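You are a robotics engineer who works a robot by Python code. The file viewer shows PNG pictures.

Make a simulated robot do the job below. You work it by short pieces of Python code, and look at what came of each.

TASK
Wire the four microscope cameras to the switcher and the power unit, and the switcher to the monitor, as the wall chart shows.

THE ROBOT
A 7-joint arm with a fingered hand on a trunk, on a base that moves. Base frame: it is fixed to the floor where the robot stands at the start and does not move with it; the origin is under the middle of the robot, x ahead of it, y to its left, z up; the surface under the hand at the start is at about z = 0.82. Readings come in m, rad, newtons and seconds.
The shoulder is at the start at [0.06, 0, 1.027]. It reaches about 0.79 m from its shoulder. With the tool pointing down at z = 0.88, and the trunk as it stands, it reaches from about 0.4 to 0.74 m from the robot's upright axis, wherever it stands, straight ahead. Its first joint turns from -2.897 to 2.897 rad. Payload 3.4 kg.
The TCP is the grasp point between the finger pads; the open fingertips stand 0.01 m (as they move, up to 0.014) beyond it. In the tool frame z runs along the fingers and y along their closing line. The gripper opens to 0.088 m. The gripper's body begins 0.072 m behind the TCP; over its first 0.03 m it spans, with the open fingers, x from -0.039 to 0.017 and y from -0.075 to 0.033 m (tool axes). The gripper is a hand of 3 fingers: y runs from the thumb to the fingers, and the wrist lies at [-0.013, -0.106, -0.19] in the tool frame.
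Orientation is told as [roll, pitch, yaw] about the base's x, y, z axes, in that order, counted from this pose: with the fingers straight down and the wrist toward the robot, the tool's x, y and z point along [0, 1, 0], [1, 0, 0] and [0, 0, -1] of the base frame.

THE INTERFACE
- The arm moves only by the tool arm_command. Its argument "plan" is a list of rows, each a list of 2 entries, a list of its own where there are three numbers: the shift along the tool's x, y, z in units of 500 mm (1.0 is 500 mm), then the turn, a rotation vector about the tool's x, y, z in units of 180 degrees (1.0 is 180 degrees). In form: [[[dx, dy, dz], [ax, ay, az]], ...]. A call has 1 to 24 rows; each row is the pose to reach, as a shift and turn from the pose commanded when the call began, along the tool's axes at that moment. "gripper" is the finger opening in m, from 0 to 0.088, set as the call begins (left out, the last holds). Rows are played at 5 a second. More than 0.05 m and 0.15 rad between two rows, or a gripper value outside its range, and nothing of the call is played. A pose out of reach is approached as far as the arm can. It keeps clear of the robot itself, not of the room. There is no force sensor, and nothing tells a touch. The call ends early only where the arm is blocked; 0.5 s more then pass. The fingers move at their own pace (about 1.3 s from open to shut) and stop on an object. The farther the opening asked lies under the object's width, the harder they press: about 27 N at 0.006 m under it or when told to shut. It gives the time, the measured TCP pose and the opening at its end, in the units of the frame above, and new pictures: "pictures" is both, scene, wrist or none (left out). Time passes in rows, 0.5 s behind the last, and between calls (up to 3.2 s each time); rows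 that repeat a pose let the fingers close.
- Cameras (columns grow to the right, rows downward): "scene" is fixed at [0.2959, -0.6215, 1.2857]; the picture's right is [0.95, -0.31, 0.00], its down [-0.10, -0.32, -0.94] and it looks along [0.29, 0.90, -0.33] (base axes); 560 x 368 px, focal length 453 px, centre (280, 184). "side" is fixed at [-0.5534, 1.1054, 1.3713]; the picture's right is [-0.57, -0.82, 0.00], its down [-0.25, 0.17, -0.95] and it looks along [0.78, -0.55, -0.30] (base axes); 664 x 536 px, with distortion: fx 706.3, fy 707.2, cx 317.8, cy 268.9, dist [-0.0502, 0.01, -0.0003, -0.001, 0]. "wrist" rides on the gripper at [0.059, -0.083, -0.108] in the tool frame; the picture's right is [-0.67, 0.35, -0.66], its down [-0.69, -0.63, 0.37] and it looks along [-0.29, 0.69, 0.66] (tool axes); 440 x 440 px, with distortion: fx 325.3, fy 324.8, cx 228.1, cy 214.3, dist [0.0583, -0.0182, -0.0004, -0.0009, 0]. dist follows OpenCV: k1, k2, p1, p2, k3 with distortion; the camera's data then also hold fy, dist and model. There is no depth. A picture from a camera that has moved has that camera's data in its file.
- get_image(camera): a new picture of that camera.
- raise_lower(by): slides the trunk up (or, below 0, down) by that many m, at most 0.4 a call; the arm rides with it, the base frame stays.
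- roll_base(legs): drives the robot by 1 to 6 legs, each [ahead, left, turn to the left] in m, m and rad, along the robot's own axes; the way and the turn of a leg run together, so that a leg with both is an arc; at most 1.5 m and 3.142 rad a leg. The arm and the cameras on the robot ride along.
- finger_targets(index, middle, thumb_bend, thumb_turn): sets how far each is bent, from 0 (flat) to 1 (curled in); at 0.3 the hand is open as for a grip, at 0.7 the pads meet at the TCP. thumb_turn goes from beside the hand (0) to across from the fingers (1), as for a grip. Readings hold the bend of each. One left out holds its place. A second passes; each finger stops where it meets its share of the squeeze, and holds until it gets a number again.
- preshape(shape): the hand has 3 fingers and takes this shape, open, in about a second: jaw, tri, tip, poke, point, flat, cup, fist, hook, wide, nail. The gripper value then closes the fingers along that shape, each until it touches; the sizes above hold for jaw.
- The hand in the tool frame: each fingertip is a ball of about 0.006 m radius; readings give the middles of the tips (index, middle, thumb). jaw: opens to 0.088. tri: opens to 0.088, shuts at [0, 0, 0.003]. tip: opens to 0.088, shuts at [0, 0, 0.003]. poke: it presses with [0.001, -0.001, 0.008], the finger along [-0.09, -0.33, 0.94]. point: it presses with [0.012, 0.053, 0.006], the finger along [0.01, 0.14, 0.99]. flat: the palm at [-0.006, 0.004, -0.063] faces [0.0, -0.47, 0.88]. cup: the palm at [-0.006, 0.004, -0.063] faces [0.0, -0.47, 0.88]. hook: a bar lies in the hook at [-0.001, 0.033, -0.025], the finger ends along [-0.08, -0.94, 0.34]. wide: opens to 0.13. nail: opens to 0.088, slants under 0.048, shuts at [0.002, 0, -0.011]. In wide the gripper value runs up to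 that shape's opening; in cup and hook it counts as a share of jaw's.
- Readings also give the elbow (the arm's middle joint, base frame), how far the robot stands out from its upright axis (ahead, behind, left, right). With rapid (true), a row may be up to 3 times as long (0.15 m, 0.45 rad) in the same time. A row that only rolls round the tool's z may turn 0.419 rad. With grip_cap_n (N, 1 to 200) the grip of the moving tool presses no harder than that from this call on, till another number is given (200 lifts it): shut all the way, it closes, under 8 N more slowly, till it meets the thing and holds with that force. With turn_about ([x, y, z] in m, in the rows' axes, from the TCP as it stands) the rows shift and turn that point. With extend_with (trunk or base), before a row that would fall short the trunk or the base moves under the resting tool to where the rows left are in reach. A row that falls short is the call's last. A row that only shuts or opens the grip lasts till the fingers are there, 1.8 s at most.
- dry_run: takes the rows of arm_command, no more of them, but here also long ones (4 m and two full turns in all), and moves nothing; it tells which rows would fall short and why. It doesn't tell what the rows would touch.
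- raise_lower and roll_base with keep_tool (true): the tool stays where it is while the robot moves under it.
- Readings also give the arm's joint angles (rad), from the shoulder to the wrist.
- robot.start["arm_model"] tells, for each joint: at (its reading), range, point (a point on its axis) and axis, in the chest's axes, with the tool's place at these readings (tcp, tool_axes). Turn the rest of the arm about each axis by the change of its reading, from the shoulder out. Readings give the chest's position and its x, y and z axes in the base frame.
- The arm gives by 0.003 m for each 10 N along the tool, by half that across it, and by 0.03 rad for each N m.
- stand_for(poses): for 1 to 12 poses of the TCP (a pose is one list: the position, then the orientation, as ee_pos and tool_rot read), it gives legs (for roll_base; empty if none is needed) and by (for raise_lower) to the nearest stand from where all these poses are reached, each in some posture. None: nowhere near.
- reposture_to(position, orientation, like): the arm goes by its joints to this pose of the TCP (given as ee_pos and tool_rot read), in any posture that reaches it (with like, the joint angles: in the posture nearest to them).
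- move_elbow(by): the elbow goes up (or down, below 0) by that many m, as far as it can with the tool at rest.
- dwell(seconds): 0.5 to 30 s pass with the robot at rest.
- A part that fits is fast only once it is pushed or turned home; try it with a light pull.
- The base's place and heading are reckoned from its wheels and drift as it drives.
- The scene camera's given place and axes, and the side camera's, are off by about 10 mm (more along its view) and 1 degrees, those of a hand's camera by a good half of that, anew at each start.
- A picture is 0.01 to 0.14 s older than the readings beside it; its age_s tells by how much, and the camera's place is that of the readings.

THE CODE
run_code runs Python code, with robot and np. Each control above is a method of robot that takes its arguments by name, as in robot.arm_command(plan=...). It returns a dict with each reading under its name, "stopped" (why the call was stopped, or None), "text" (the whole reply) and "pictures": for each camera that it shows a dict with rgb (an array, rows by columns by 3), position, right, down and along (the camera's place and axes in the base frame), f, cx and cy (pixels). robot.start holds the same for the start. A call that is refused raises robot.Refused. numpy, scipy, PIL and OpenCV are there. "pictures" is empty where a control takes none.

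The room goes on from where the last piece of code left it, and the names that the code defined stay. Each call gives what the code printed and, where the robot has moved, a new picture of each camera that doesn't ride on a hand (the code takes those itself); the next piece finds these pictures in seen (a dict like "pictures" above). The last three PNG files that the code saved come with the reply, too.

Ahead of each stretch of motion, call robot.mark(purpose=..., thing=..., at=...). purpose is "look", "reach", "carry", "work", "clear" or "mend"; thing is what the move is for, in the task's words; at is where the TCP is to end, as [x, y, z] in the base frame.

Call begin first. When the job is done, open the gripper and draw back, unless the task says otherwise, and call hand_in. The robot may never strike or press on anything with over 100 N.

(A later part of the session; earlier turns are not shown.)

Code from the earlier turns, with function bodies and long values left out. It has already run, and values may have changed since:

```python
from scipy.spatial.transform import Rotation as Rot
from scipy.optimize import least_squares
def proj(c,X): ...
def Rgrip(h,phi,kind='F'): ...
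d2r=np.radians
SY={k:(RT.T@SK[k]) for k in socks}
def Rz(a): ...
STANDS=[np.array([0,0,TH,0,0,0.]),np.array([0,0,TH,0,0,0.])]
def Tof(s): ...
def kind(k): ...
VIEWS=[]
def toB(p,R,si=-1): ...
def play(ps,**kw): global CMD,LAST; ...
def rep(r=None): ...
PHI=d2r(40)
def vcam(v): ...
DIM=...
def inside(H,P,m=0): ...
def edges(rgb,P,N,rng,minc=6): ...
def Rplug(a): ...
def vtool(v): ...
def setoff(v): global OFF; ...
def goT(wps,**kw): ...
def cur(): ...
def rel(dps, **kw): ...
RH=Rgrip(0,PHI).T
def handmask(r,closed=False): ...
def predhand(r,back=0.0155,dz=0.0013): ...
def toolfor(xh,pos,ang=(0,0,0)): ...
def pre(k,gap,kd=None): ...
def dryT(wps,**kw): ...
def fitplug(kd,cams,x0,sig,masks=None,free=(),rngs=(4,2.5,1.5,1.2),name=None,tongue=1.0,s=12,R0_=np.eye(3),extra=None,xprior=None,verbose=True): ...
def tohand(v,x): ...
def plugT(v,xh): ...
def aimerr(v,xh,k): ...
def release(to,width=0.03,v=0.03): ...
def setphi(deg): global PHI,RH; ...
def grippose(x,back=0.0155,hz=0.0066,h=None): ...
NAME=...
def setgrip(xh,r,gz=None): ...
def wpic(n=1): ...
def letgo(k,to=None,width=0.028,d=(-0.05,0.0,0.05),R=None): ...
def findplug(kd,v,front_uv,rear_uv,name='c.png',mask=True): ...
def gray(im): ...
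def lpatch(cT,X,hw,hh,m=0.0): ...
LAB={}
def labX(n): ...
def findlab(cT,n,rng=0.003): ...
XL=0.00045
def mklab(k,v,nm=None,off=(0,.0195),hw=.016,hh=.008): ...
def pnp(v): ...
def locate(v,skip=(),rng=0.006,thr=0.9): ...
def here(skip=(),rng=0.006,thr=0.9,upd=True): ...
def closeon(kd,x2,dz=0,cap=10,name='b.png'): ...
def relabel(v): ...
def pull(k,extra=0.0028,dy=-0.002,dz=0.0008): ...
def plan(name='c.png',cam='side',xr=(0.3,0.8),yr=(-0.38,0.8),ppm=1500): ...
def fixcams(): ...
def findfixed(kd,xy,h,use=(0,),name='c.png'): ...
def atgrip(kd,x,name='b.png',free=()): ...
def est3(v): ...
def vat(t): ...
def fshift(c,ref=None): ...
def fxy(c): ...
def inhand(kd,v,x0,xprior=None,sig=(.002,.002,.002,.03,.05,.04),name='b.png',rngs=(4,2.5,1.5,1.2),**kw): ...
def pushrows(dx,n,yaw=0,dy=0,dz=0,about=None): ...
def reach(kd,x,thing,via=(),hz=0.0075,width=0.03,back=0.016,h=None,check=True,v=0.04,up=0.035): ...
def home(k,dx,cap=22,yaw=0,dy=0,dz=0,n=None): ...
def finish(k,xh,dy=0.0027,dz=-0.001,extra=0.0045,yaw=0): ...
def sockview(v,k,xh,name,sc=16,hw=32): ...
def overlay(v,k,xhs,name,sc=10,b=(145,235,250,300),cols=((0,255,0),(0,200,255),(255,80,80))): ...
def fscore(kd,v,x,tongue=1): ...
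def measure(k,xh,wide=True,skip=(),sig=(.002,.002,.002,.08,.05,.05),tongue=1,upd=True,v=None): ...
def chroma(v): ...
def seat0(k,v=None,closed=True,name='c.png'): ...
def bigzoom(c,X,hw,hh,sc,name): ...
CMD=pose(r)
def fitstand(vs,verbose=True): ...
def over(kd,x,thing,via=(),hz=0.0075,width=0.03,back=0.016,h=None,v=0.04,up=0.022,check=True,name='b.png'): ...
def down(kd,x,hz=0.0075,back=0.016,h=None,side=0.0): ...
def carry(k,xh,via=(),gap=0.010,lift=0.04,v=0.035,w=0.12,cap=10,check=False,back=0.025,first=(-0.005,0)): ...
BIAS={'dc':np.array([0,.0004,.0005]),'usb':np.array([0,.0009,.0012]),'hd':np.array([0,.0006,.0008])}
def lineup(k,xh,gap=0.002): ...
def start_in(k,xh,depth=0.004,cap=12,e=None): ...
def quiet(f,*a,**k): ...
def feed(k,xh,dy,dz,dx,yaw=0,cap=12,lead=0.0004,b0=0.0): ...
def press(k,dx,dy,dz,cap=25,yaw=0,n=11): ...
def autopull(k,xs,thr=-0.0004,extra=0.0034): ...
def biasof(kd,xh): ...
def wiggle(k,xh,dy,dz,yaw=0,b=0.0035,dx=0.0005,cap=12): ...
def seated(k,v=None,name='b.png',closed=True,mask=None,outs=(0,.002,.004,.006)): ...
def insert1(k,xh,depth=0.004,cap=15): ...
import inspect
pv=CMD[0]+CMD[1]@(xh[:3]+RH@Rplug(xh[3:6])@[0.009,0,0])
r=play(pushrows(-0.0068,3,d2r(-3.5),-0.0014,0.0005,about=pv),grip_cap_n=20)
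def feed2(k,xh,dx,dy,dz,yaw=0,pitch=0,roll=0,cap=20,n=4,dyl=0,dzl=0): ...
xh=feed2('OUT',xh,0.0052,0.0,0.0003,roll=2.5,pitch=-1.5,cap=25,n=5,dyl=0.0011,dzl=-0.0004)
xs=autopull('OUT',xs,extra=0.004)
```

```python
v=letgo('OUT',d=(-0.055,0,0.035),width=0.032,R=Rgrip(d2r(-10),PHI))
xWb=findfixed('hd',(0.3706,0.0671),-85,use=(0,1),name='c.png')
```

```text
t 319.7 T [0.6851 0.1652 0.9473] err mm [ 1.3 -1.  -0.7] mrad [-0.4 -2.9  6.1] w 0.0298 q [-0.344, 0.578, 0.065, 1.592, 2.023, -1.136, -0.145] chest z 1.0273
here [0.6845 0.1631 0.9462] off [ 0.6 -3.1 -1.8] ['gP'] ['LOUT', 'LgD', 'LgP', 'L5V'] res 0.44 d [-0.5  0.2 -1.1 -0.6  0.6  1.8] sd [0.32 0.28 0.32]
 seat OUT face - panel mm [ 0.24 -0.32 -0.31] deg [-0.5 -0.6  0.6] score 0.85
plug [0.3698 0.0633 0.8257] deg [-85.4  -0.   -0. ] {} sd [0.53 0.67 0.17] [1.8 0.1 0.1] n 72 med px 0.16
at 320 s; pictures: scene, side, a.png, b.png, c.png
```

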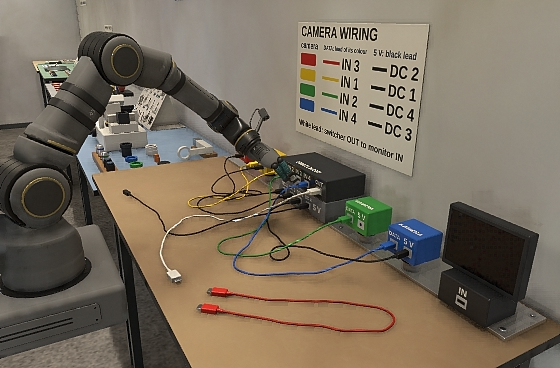

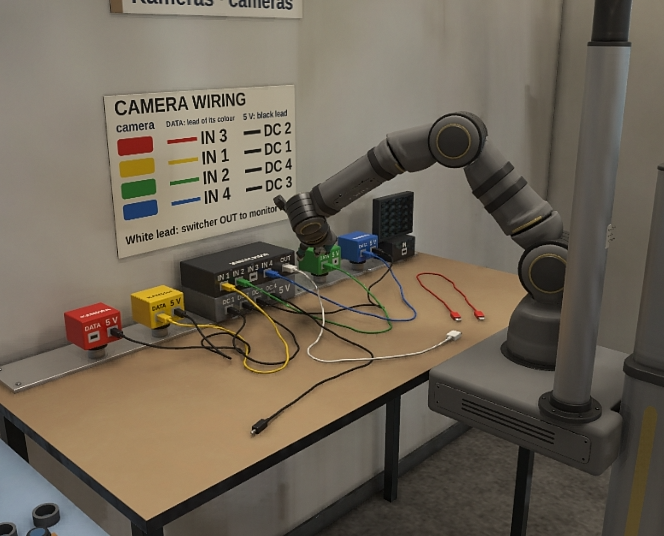

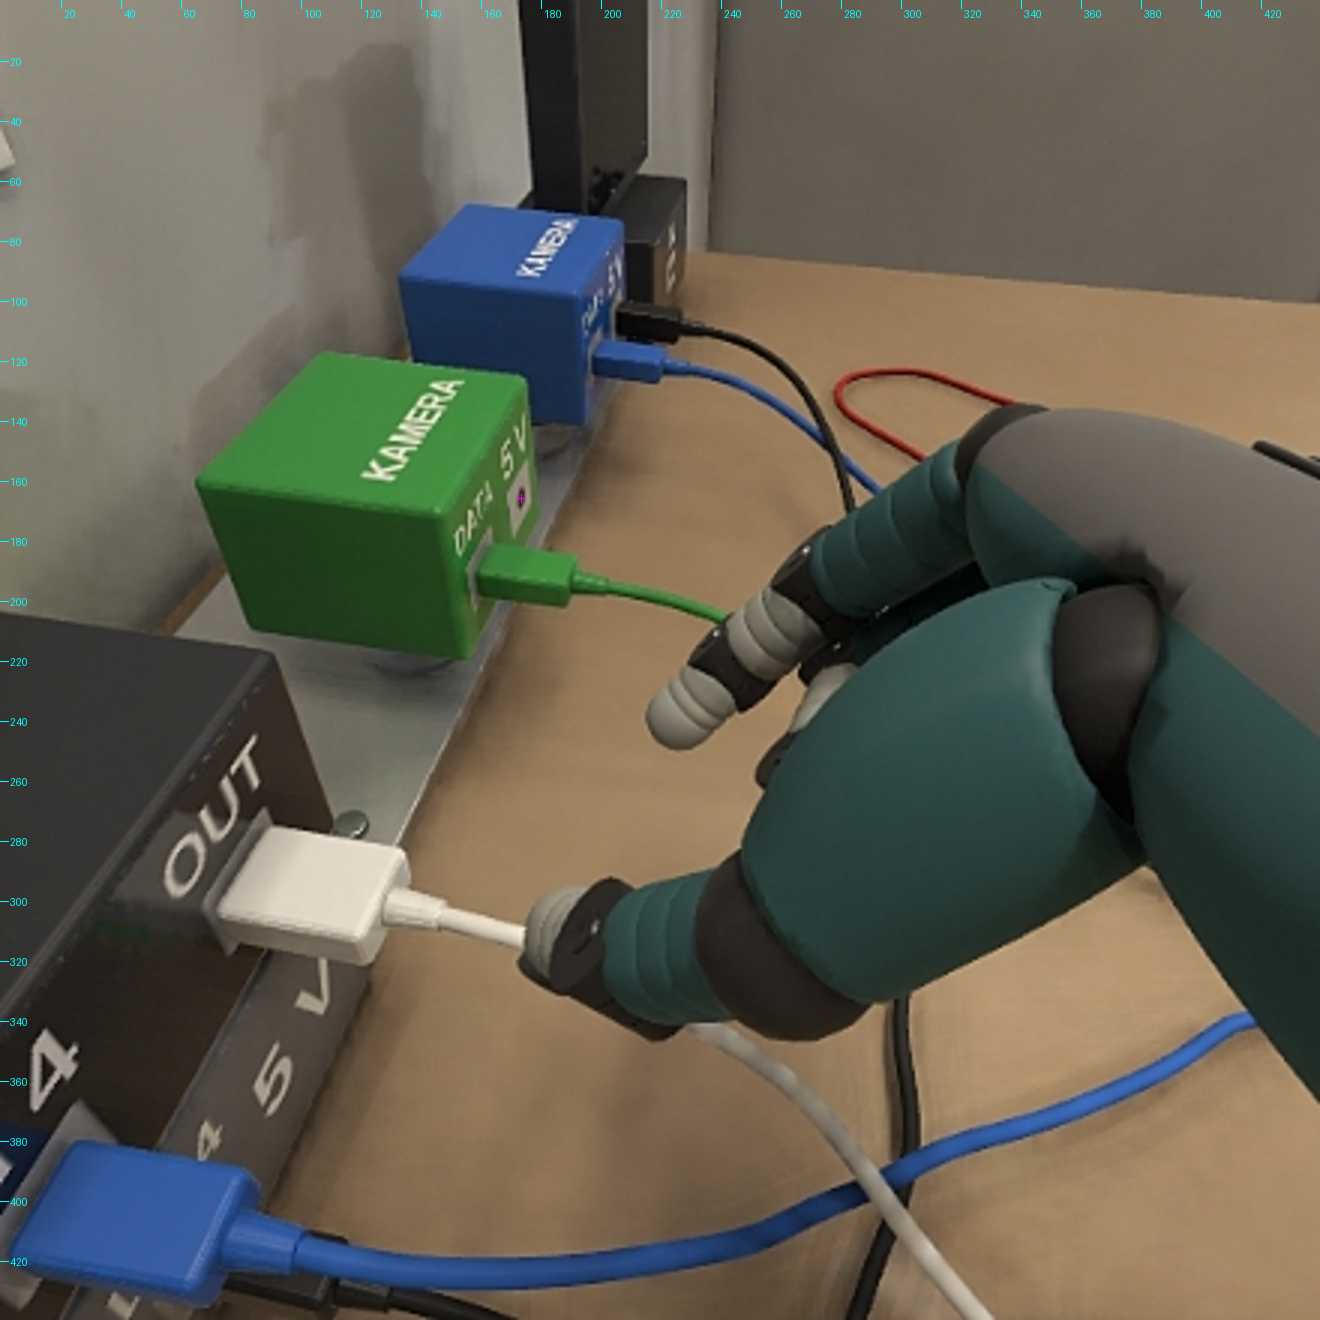

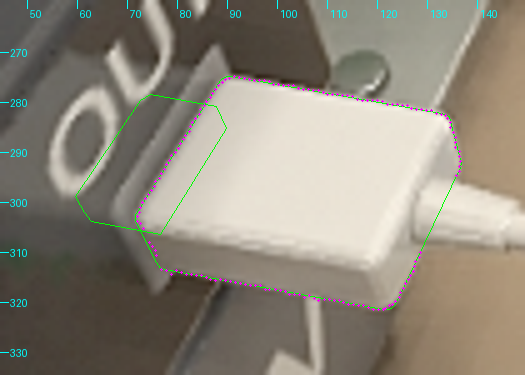

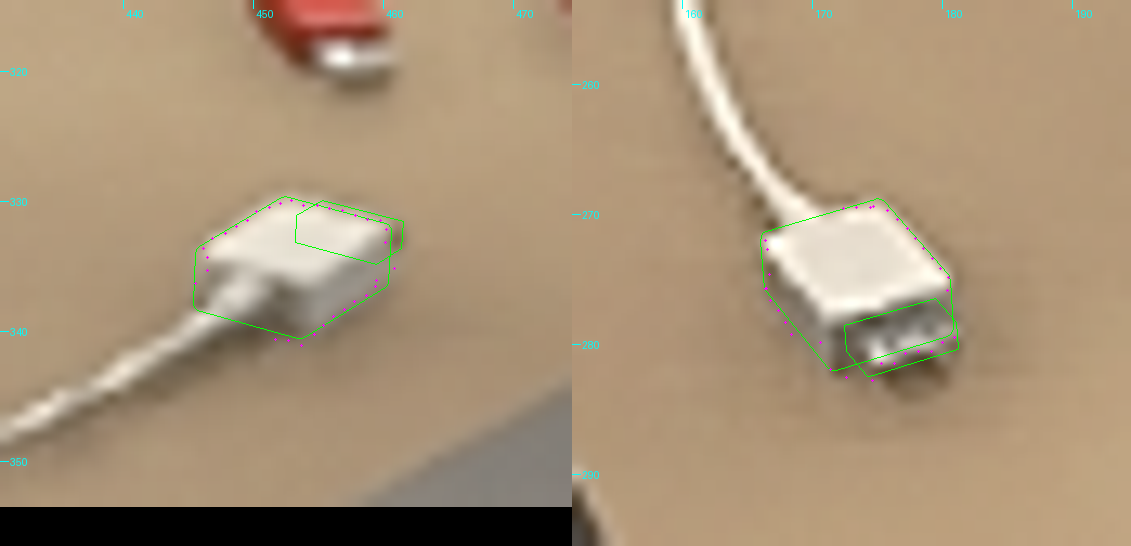

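```python
OFF=(np.array([0.0,-.0026,-.0012]),np.eye(3))
xWb[0]+=0.001
G=grippose(xWb,0.017,0.0072,None)
via=[(np.array([0.50,0.125,0.925]),Rgrip(d2r(-55),PHI))]
dryT(via+[(G[0]+[0,0,0.024]-0.008*G[1][:,2],G[1]),G,(G[0]+[0,0,0.05],G[1]),(np.array([0.53,-0.12,0.90]),Rgrip(d2r(-45),PHI)),(np.array([0.69,-0.27,0.86]),Rgrip(0,PHI)),(np.array([0.748,-0.272,0.853]),Rgrip(0,PHI+d2r(-5)))])
x1=over('hd',xWb[:6],"white lead, second plug",via=via,width=0.034,hz=0.0072,back=0.017,up=0.02,check=False)
vW3=VIEWS[-1]
```

```text
24 every row is in reach
fingertips at the last pose, as now bent (base frame): [[0.789, -0.152, 0.849], [0.753, -0.133, 0.88], [0.781, -0.108, 0.851]]
t 322.6 T [0.3693 0.0887 0.8572] err mm [ 0.4 -1.3  0. ] mrad [1.  0.1 1. ] w 0.0306 q [-0.358, 0.473, -0.009, 2.164, 2.777, -1.4, 0.759] chest z 1.0277
here [0.3691 0.088  0.855 ] off [ 0.2 -2.  -2.2] [] [] res 0 d [0. 0. 0. 0. 0. 0.] sd [0.8 0.8 0.8]
plug [0.3711 0.063  0.8256] deg [-84.6  -0.   -0. ] {} sd [0.12 0.1  0.19] [0.2 0.1 0.1] n 153 med px 0.13
at 323 s; pictures: scene, side, a.png, b.png
```

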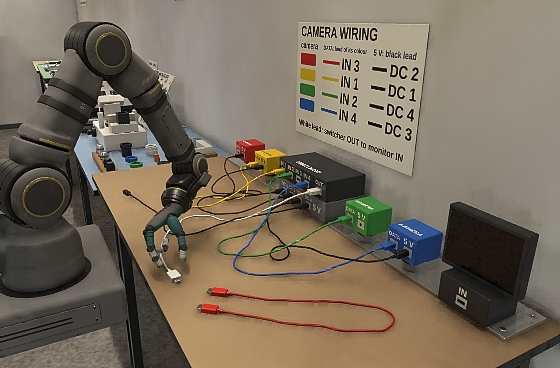

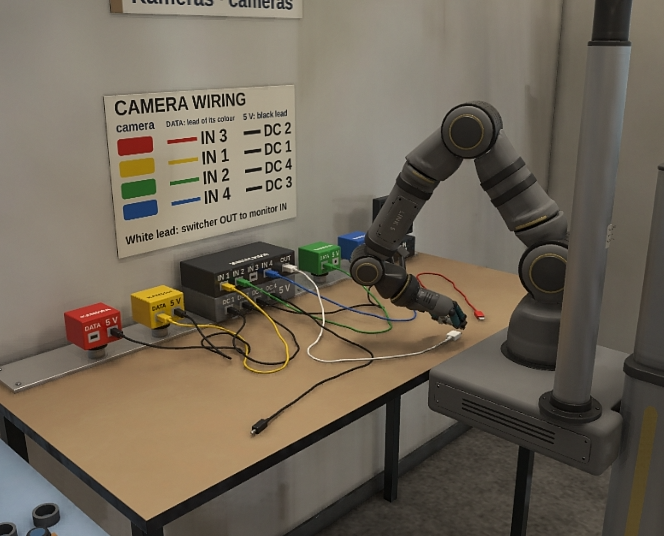

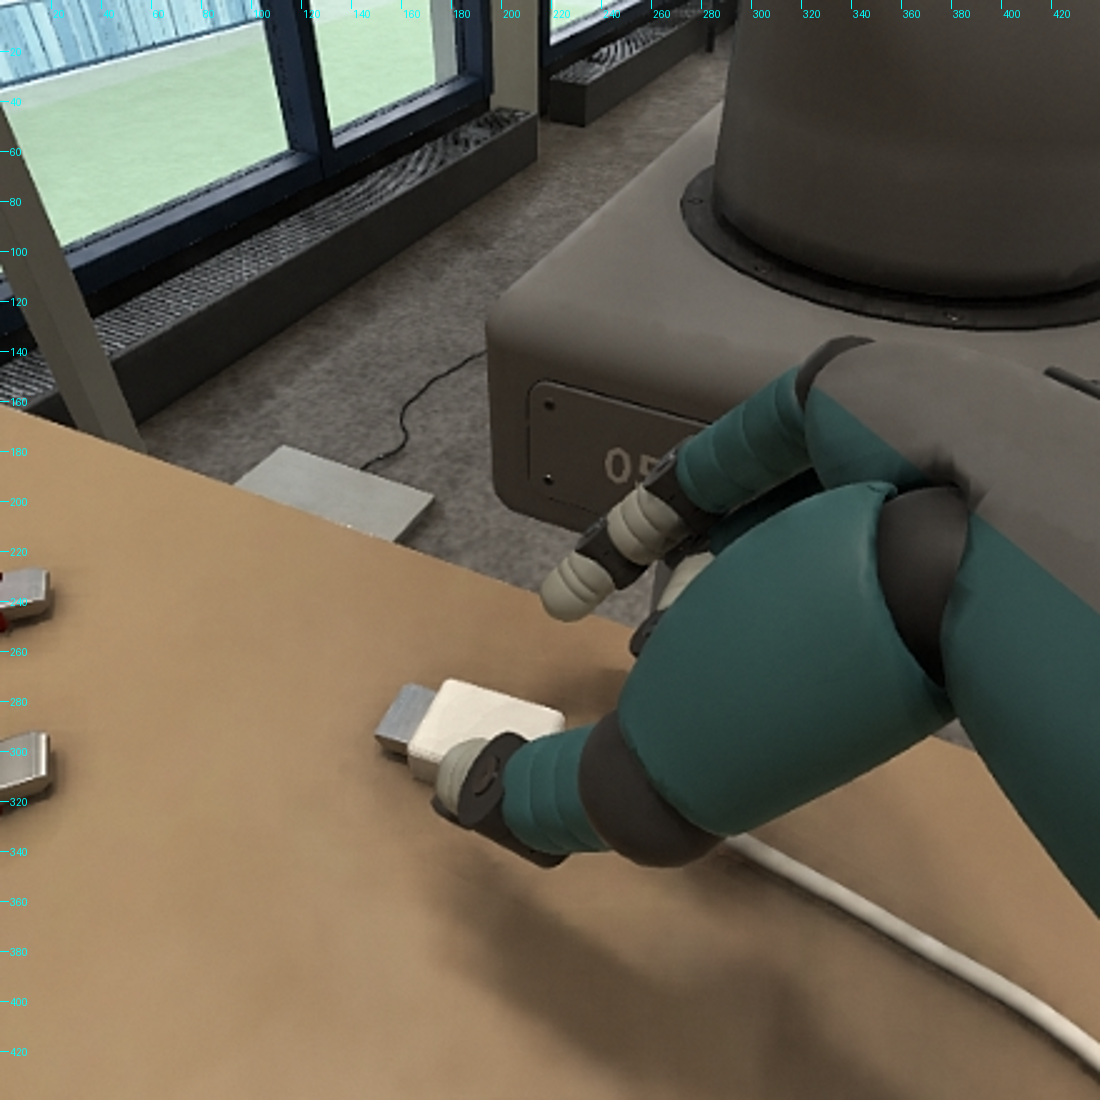

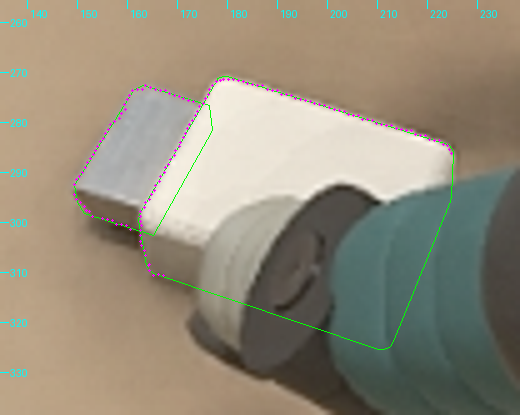

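```python
x2=down('hd',x1,0.0068,0.017,None)
```

```text
t 323.5 T [0.3693 0.0832 0.8306] err mm [ 0.1 -0.5 -1.2] mrad [-0.8  5.  -0. ] w 0.0306 q [-0.349, 0.552, -0.012, 2.161, 2.756, -1.328, 0.777] chest z 1.0277
here [0.3693 0.0829 0.8306] off [ 0.1 -0.8 -1.2] [] [] res 0 d [0. 0. 0. 0. 0. 0.] sd [0.8 0.8 0.8]
plug [0.3713 0.0638 0.8256] deg [-84.9   0.    0. ] {} sd [0.11 0.09 0.16] [0.2 0.1 0.1] n 199 med px 0.15
balls in plug frame [[-16.9, -23.0, 3.3], [-16.3, 22.7, 3.0]] height [8.2 7.9]
 z by size - rest z, mm -0.13
at 324 s; pictures: scene, side, b.png
```

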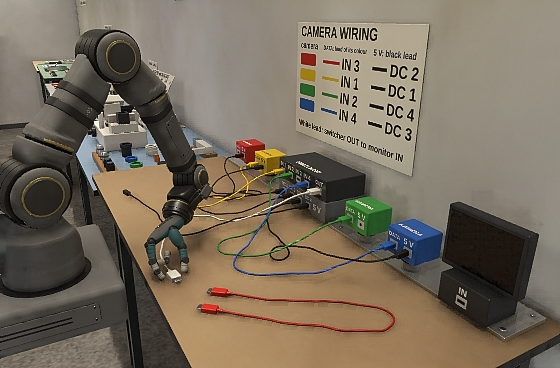

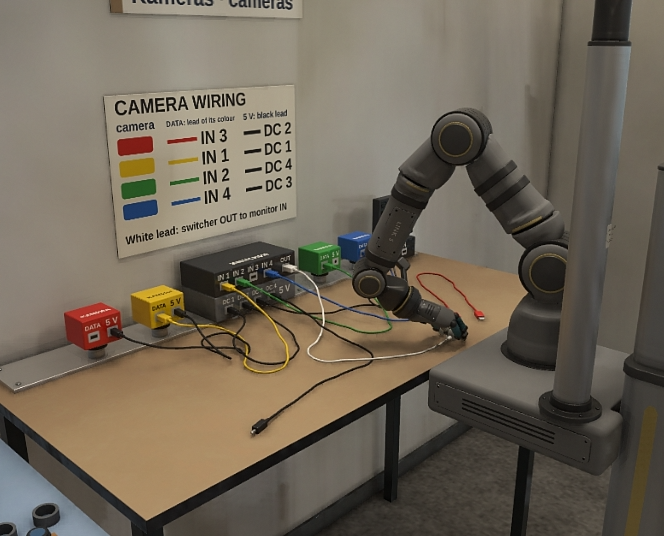

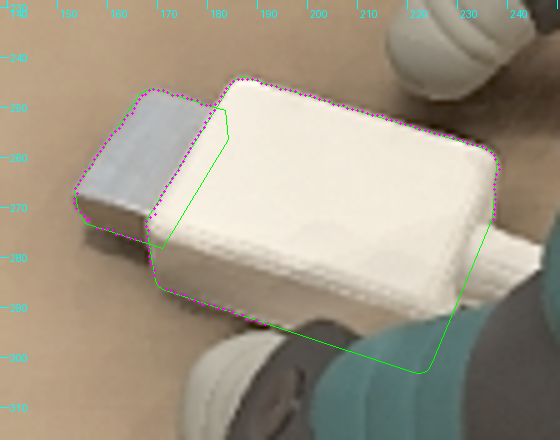

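```python
xh=closeon('hd',x2,dz=-0.0013,cap=12)
biasof('hd',xh)
OFF=(np.array([.0003,-.0010,-.0020]),np.eye(3))
xc=xh.copy(); xc[4]=xh[4]+d2r(-3)
via=[(np.array([0.49,-0.02,0.92]),Rgrip(d2r(-62),PHI)),(np.array([0.62,-0.22,0.89]),Rgrip(d2r(-22),PHI))]
carry('MON',xc,via,check=True,gap=0.014,lift=0.055,back=0.022,first=(0.012,-0.005))
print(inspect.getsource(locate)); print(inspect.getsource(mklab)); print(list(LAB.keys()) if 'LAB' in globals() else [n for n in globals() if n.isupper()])
```

```text
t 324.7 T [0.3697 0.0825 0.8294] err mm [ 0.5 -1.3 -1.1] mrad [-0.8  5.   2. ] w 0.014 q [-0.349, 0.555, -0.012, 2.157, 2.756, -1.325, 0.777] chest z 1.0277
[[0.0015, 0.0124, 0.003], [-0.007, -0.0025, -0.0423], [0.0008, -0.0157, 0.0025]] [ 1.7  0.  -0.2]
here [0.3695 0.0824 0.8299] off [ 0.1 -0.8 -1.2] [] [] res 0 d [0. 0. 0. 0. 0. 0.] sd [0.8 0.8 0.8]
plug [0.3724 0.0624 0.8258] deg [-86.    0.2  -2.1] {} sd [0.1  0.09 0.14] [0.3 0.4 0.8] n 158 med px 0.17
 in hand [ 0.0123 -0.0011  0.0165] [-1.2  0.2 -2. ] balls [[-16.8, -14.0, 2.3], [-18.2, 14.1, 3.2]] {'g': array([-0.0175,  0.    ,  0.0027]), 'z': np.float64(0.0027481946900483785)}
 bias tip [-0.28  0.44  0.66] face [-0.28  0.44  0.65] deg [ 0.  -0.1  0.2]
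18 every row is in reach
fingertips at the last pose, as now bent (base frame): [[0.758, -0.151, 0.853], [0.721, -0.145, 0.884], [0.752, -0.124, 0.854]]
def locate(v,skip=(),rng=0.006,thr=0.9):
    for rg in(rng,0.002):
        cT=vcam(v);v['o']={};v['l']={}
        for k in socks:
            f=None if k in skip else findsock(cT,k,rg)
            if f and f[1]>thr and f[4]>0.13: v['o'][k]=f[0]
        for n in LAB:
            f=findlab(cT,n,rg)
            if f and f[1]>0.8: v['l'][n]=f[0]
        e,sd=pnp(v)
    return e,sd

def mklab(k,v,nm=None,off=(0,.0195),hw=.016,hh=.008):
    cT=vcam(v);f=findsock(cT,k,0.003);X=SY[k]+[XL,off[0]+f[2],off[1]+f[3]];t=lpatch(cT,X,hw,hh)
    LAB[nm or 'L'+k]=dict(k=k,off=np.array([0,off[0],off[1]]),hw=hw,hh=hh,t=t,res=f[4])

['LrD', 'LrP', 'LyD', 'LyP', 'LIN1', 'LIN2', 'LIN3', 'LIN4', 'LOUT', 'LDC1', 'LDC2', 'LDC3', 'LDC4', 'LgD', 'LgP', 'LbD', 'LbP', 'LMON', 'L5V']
at 325 s; pictures: scene, side, b.png
```

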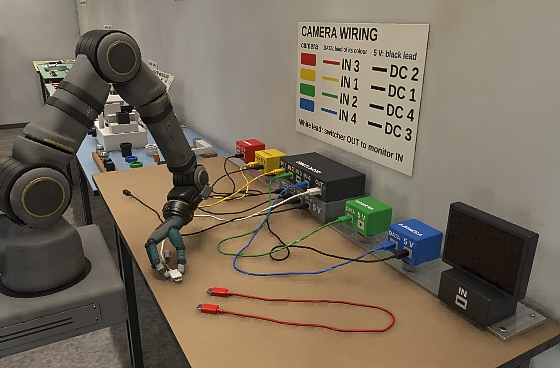

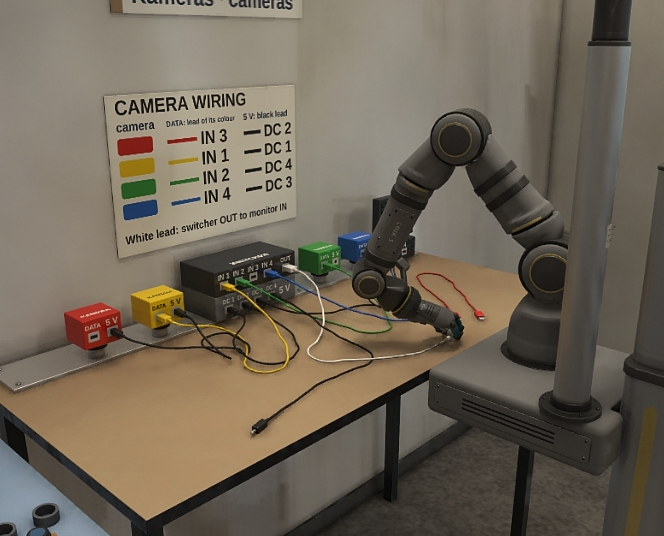

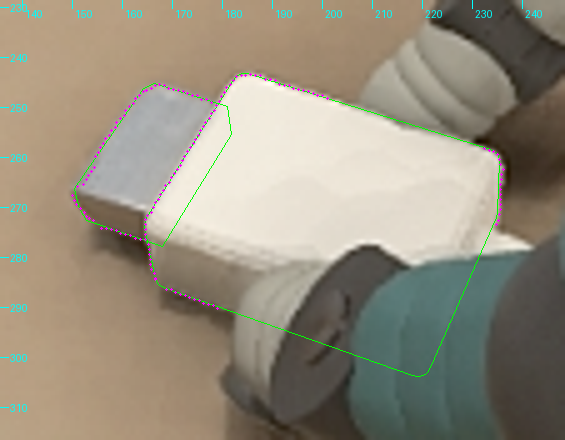

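```python
r=carry('MON',xc,via,gap=0.014,lift=0.055,back=0.022,first=(0.012,-0.005),cap=20)
xh=measure('MON',xc); vM1=VIEWS[-1]
```

```text
t 329.6 T [ 0.7172 -0.2725  0.8543] err mm [ 0.4  0.4 -2.8] mrad [ 1.9 -6.4 -0.7] w 0.0145 q [0.695, 1.021, 0.159, 1.121, 1.988, -0.281, -0.998] chest z 1.027
[[0.0005, 0.0127, 0.003], [-0.0073, -0.0024, -0.0497], [0.0036, -0.0151, 0.0029]] [-4.6  0.   4.4]
here [ 0.7164 -0.2745  0.8547] off [-0.4 -1.7 -2.4] ['MON'] ['LMON'] res 0.03 d [ 0.7  0.2  0.2  0.1 -0.7  0.1] sd [0.25 0.23 0.45]
 scores [0.33 0.75 0.75]
plug [0.0138 0.0001 0.0153] deg [-5.4 -3.9  5.3] {} sd [0.09 0.17 0.24] [0.4 0.5 0.8] n 156 med px 0.17
 balls in plug [[-16.8, -14.0, 2.7], [-17.1, 14.0, 2.3]] y img -1.25 read -1.20 [0.91 0.94] prior res [-0.]
 tip - socket mm [-14.25  -2.65   1.65] plug deg [-4.2 -1.1  7.1]
at 330 s; pictures: scene, side, b.png, a.png
```

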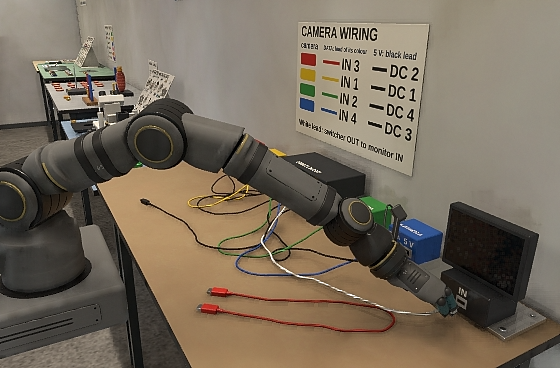

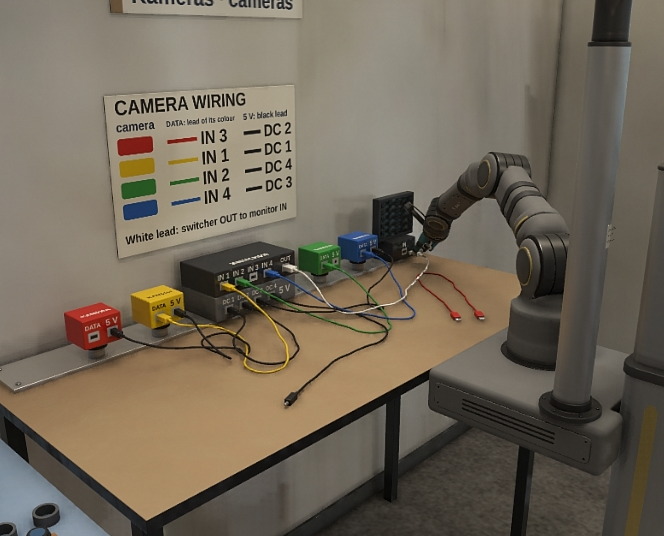

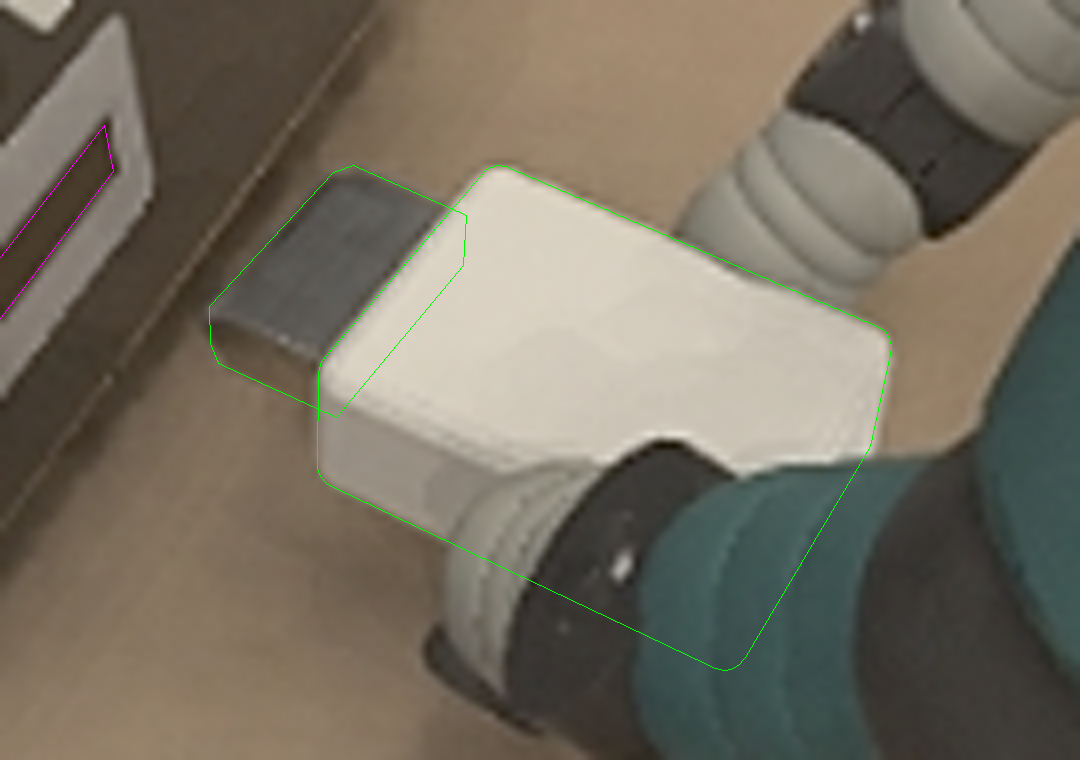

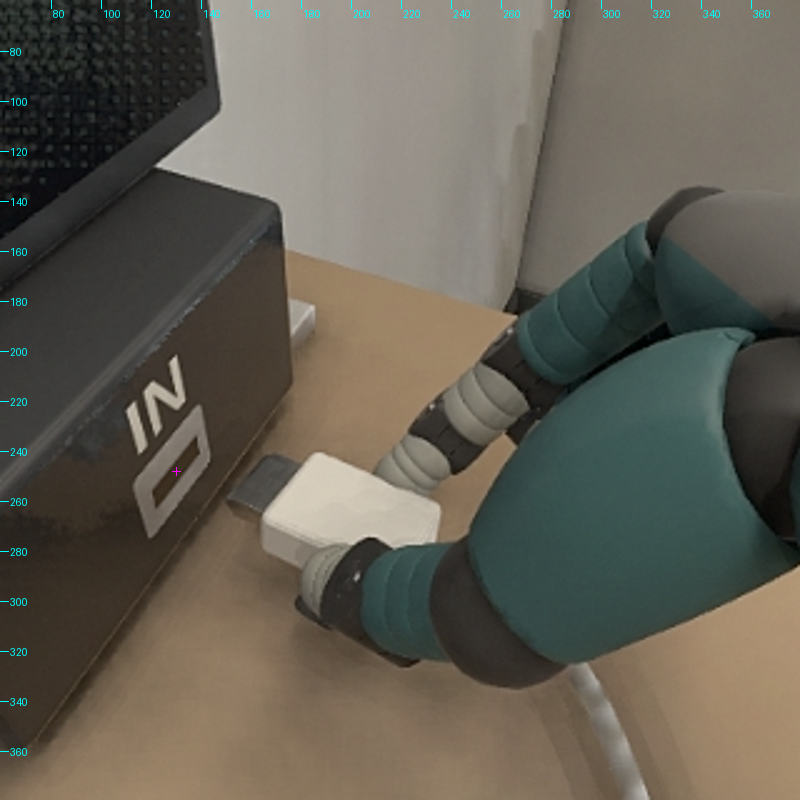

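```python
def bezel(v,k,wh,free_size,name=None,rot=0.004):
    c=vcam(v);img=c['rgb'].astype(float)
    def corners(x):
        R=Rot.from_rotvec(x[3:6]).as_matrix();q=np.array([[0,1,1],[0,-1,1],[0,-1,-1],[0,1,-1]])*[0,x[6]/2,x[7]/2]
        return proj(c,SY[k]+[XL,0,0]+x[:3]+q@R.T)
    x=np.r_[np.zeros(6),wh];x0=x.copy()
    ray=SY[k]-c['position'];ray/=np.linalg.norm(ray)
    for rg in(3,1.5,1.2):
        H=corners(x);S=[]
        for i in range(4):
            a,b=H[i],H[(i+1)%4];L=np.linalg.norm(b-a);t=np.arange(2.5,L-2.5,0.7)/L;P=a+t[:,None]*(b-a);n=np.array([(b-a)[1],-(b-a)[0]])/L
            E,ok,bb=edges(img,P,np.tile(n,(len(P),1)),rg);S.append(E[ok])
        def res(x):
            H=corners(x);r=[x[3:6]/rot,x[:3]/0.005,[x[:3]@ray/(1e-5 if free_size else 1)],(x[6:]-wh)/(0.01 if free_size else 1e-6)]
            for i in range(4):
                a,b=H[i],H[(i+1)%4];n=np.array([(b-a)[1],-(b-a)[0]])/np.linalg.norm(b-a);r.append((S[i]-a)@n/0.15)
            return np.concatenate(r)
        s=least_squares(res,x,x_scale=[.001]*3+[.005]*3+[.001]*2,loss='soft_l1');x=s.x
    print(k,'dist',round(np.linalg.norm(SY[k]-c['position']),4),'shift',(x[:3]*1e3).round(2),'along',round(x[:3]@ray*1e3,2),'rot',(x[3:6]*1e3).round(1),'wh',(x[6:]*1e3).round(3),'rms',round(np.median(abs(s.fun[9:]))*.15,3),[len(a) for a in S])
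    return x
print(XL)
cand=[v for v in VIEWS[-45:] if 'OUT' in v['o']]
for v in cand:
    if np.linalg.norm(SY['OUT']-vcam(v)['position'])<0.21: print(vtool(v)[0],end=' ');bezel(v,'OUT',np.array([0.023,0.0135]),True)
```

```text
0.00045
[0.7223 0.2063 0.8547] OUT dist 0.1623 shift [-0.13 -0.09  0.05] along -0.0 rot [ -0.4 -10.    1. ] wh [22.086 18.166] rms 0.058 [33, 45, 33, 48]
[0.7294 0.2076 0.8526] OUT dist 0.1595 shift [-0.3   0.31 -0.89] along -0.0 rot [-0.6  6.1 -0.8] wh [21.819 15.681] rms 0.075 [0, 38, 31, 41]
[0.7338 0.2078 0.8532] OUT dist 0.1584 shift [-0.06 -0.09  0.14] along 0.0 rot [-1.2  7.   0. ] wh [21.786 13.497] rms 0.042 [0, 40, 0, 43]
[0.7429 0.2085 0.8531] OUT dist 0.1561 shift [-0.11 -0.06  0.05] along -0.0 rot [ 0.1 -7.5  1.9] wh [22.176 18.239] rms 0.097 [29, 46, 30, 49]
[0.74   0.2076 0.8524] OUT dist 0.156 shift [-0.11 -0.03 -0.01] along -0.0 rot [ 0.6  3.4 -0.2] wh [22.219 17.939] rms 0.047 [30, 46, 31, 49]
[0.7222 0.2183 0.909 ] OUT dist 0.1999 shift [-0.12 -0.01 -0.05] along -0.0 rot [ 0.2 -1.1 -0.1] wh [21.812 18.068] rms 0.063 [29, 27, 29, 28]
[0.7283 0.2166 0.9093] OUT dist 0.1983 shift [-0.15 -0.12  0.08] along -0.0 rot [ 0.7  1.3 -2.6] wh [22.053 18.077] rms 0.101 [27, 27, 28, 28]
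[0.7334 0.2163 0.9098] OUT dist 0.197 shift [-0.14 -0.18  0.17] along -0.0 rot [-1.1  2.3  1.5] wh [22.262 17.864] rms 0.108 [27, 27, 28, 28]
[0.7432 0.2183 0.9097] OUT dist 0.1962 shift [-0.1  -0.11  0.11] along -0.0 rot [ 0.2  0.2 -0.5] wh [21.886 18.023] rms 0.097 [25, 23, 26, 28]
[0.739  0.2174 0.9084] OUT dist 0.1956 shift [-0.12 -0.17  0.17] along -0.0 rot [ 0.   0.8 -0.2] wh [22.304 18.024] rms 0.099 [27, 27, 28, 28]
[0.7228 0.163  0.9107] OUT dist 0.1658 shift [-0.12 -0.15  0.04] along -0.0 rot [ 1.9 -2.3 -0.5] wh [21.872 17.994] rms 0.079 [51, 28, 49, 28]
[0.7282 0.1637 0.9096] OUT dist 0.1621 shift [ 0.59 -1.18  1.2 ] along 0.0 rot [ 0.5  0.5 -0.6] wh [22.063 12.883] rms 0.076 [48, 19, 41, 20]
at 330 s; pictures: none, as the robot has not moved
```

```python
x=bezel(vM1,'MON',np.array([0.0219,0.018]),False)
x=bezel(vM1,'MON',np.array([0.0219,0.018]),True)
for i,v in enumerate(VIEWS[:-1]):
    if 'MON' in v['o']:
        c=vcam(v);print(i,v['s'],c['position'].round(3),round(np.linalg.norm(SY['MON']-c['position']),3),(np.array(v['o']['MON'])-proj(c,SY['MON']+[XL,0,0])[0]).round(2),len(v['o'])+len(v['l']))
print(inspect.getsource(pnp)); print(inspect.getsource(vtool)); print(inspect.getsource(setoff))
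```

```text
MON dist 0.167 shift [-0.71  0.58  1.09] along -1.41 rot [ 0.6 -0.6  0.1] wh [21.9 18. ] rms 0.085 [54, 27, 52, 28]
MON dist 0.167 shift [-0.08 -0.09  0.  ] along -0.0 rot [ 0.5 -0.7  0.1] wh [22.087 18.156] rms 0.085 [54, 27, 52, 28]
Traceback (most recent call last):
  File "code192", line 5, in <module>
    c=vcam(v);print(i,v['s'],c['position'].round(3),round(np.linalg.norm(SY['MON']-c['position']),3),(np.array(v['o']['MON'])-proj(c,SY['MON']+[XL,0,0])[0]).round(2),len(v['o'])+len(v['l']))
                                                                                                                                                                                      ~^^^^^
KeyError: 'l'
at 330 s; pictures: none, as the robot has not moved
```

```python
for i,v in enumerate(VIEWS[:-1]):
    if 'MON' in v['o']:
        c=vcam(v);print(i,v['s'],c['position'].round(3),round(np.linalg.norm(SY['MON']-c['position']),3),(np.array(v['o']['MON'])-proj(c,SY['MON'])[0]).round(2),len(v['o'])+len(v.get('l',{})))
```

```text
0 0 [0.341 0.077 1.293] 0.703 [-0.01 -0.01] 8
1 1 [0.407 0.553 1.293] 1.001 [0.04 0.04] 12
78 2 [0.637 0.139 1.083] 0.488 [-0.09  0.09] 5
79 2 [0.637 0.139 1.084] 0.488 [-0.14  0.07] 10
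95 2 [ 0.702 -0.017  1.008] 0.306 [0.03 0.01] 6
96 2 [ 0.707 -0.018  1.006] 0.303 [-0.07  0.08] 5
102 2 [ 0.634 -0.007  1.055] 0.358 [-0.08  0.01] 5
105 2 [ 0.698 -0.055  1.004] 0.274 [-0.    0.09] 5
106 2 [ 0.703 -0.046  1.001] 0.278 [-0.04 -0.01] 4
107 2 [ 0.704 -0.046  1.   ] 0.277 [-0.09  0.13] 4
108 2 [ 0.709 -0.046  0.998] 0.275 [-0.05  0.06] 4
109 2 [ 0.718 -0.047  0.999] 0.273 [ 0.01 -0.11] 3
110 2 [ 0.714 -0.047  0.999] 0.274 [-0.05  0.09] 3
111 2 [ 0.637 -0.048  1.062] 0.332 [-0.02 -0.08] 4
119 2 [0.661 0.17  1.044] 0.493 [0.07 0.06] 4
at 330 s; pictures: none, as the robot has not moved
```

```python
BIAS['hd']=np.array([0,0.0,0.0])
xh=lineup('MON',xh,gap=0.003); vM2=VIEWS[-1]
x=bezel(vM2,'MON',np.array([0.02203,0.01803]),False)
sockview(vM2,'MON',xh,'c.png',14)
```

```text
t 331.0 T [ 0.7291 -0.2713  0.8544] err mm [ 1.   0.6 -1.8] mrad [ 1.   3.3 -4.4] w 0.0151 q [0.583, 1.047, 0.005, 1.094, 1.852, -0.225, -0.871] chest z 1.027
[[0.0005, 0.0127, 0.003], [-0.0073, -0.0024, -0.0497], [0.0015, -0.0159, 0.002]]
here [ 0.7294 -0.2731  0.8541] off [ 1.3 -1.2 -2.1] [] [] res 0 d [0. 0. 0. 0. 0. 0.] sd [0.8 0.8 0.8]
 scores [0.67 0.67 0.67]
plug [ 0.0137 -0.0007  0.0147] deg [-3.4 -5.2  6.2] {} sd [0.08 0.15 0.21] [0.3 0.5 0.7] n 147 med px 0.17
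 balls in plug [[-16.8, -14.2, 2.9], [-18.2, 14.3, 1.4]] y img -1.28 read -1.60 [0.91 0.94] prior res [-0.1]
 tip - socket mm [-1.86  1.57  0.88] plug deg [ 1.9 -1.   1. ]
MON dist 0.1622 shift [0.25 0.81 1.16] along -1.21 rot [14.5 -3.9  1.7] wh [22.03 18.03] rms 0.054 [49, 27, 28, 32]
at 331 s; pictures: scene, side, b.png, a.png, c.png
```

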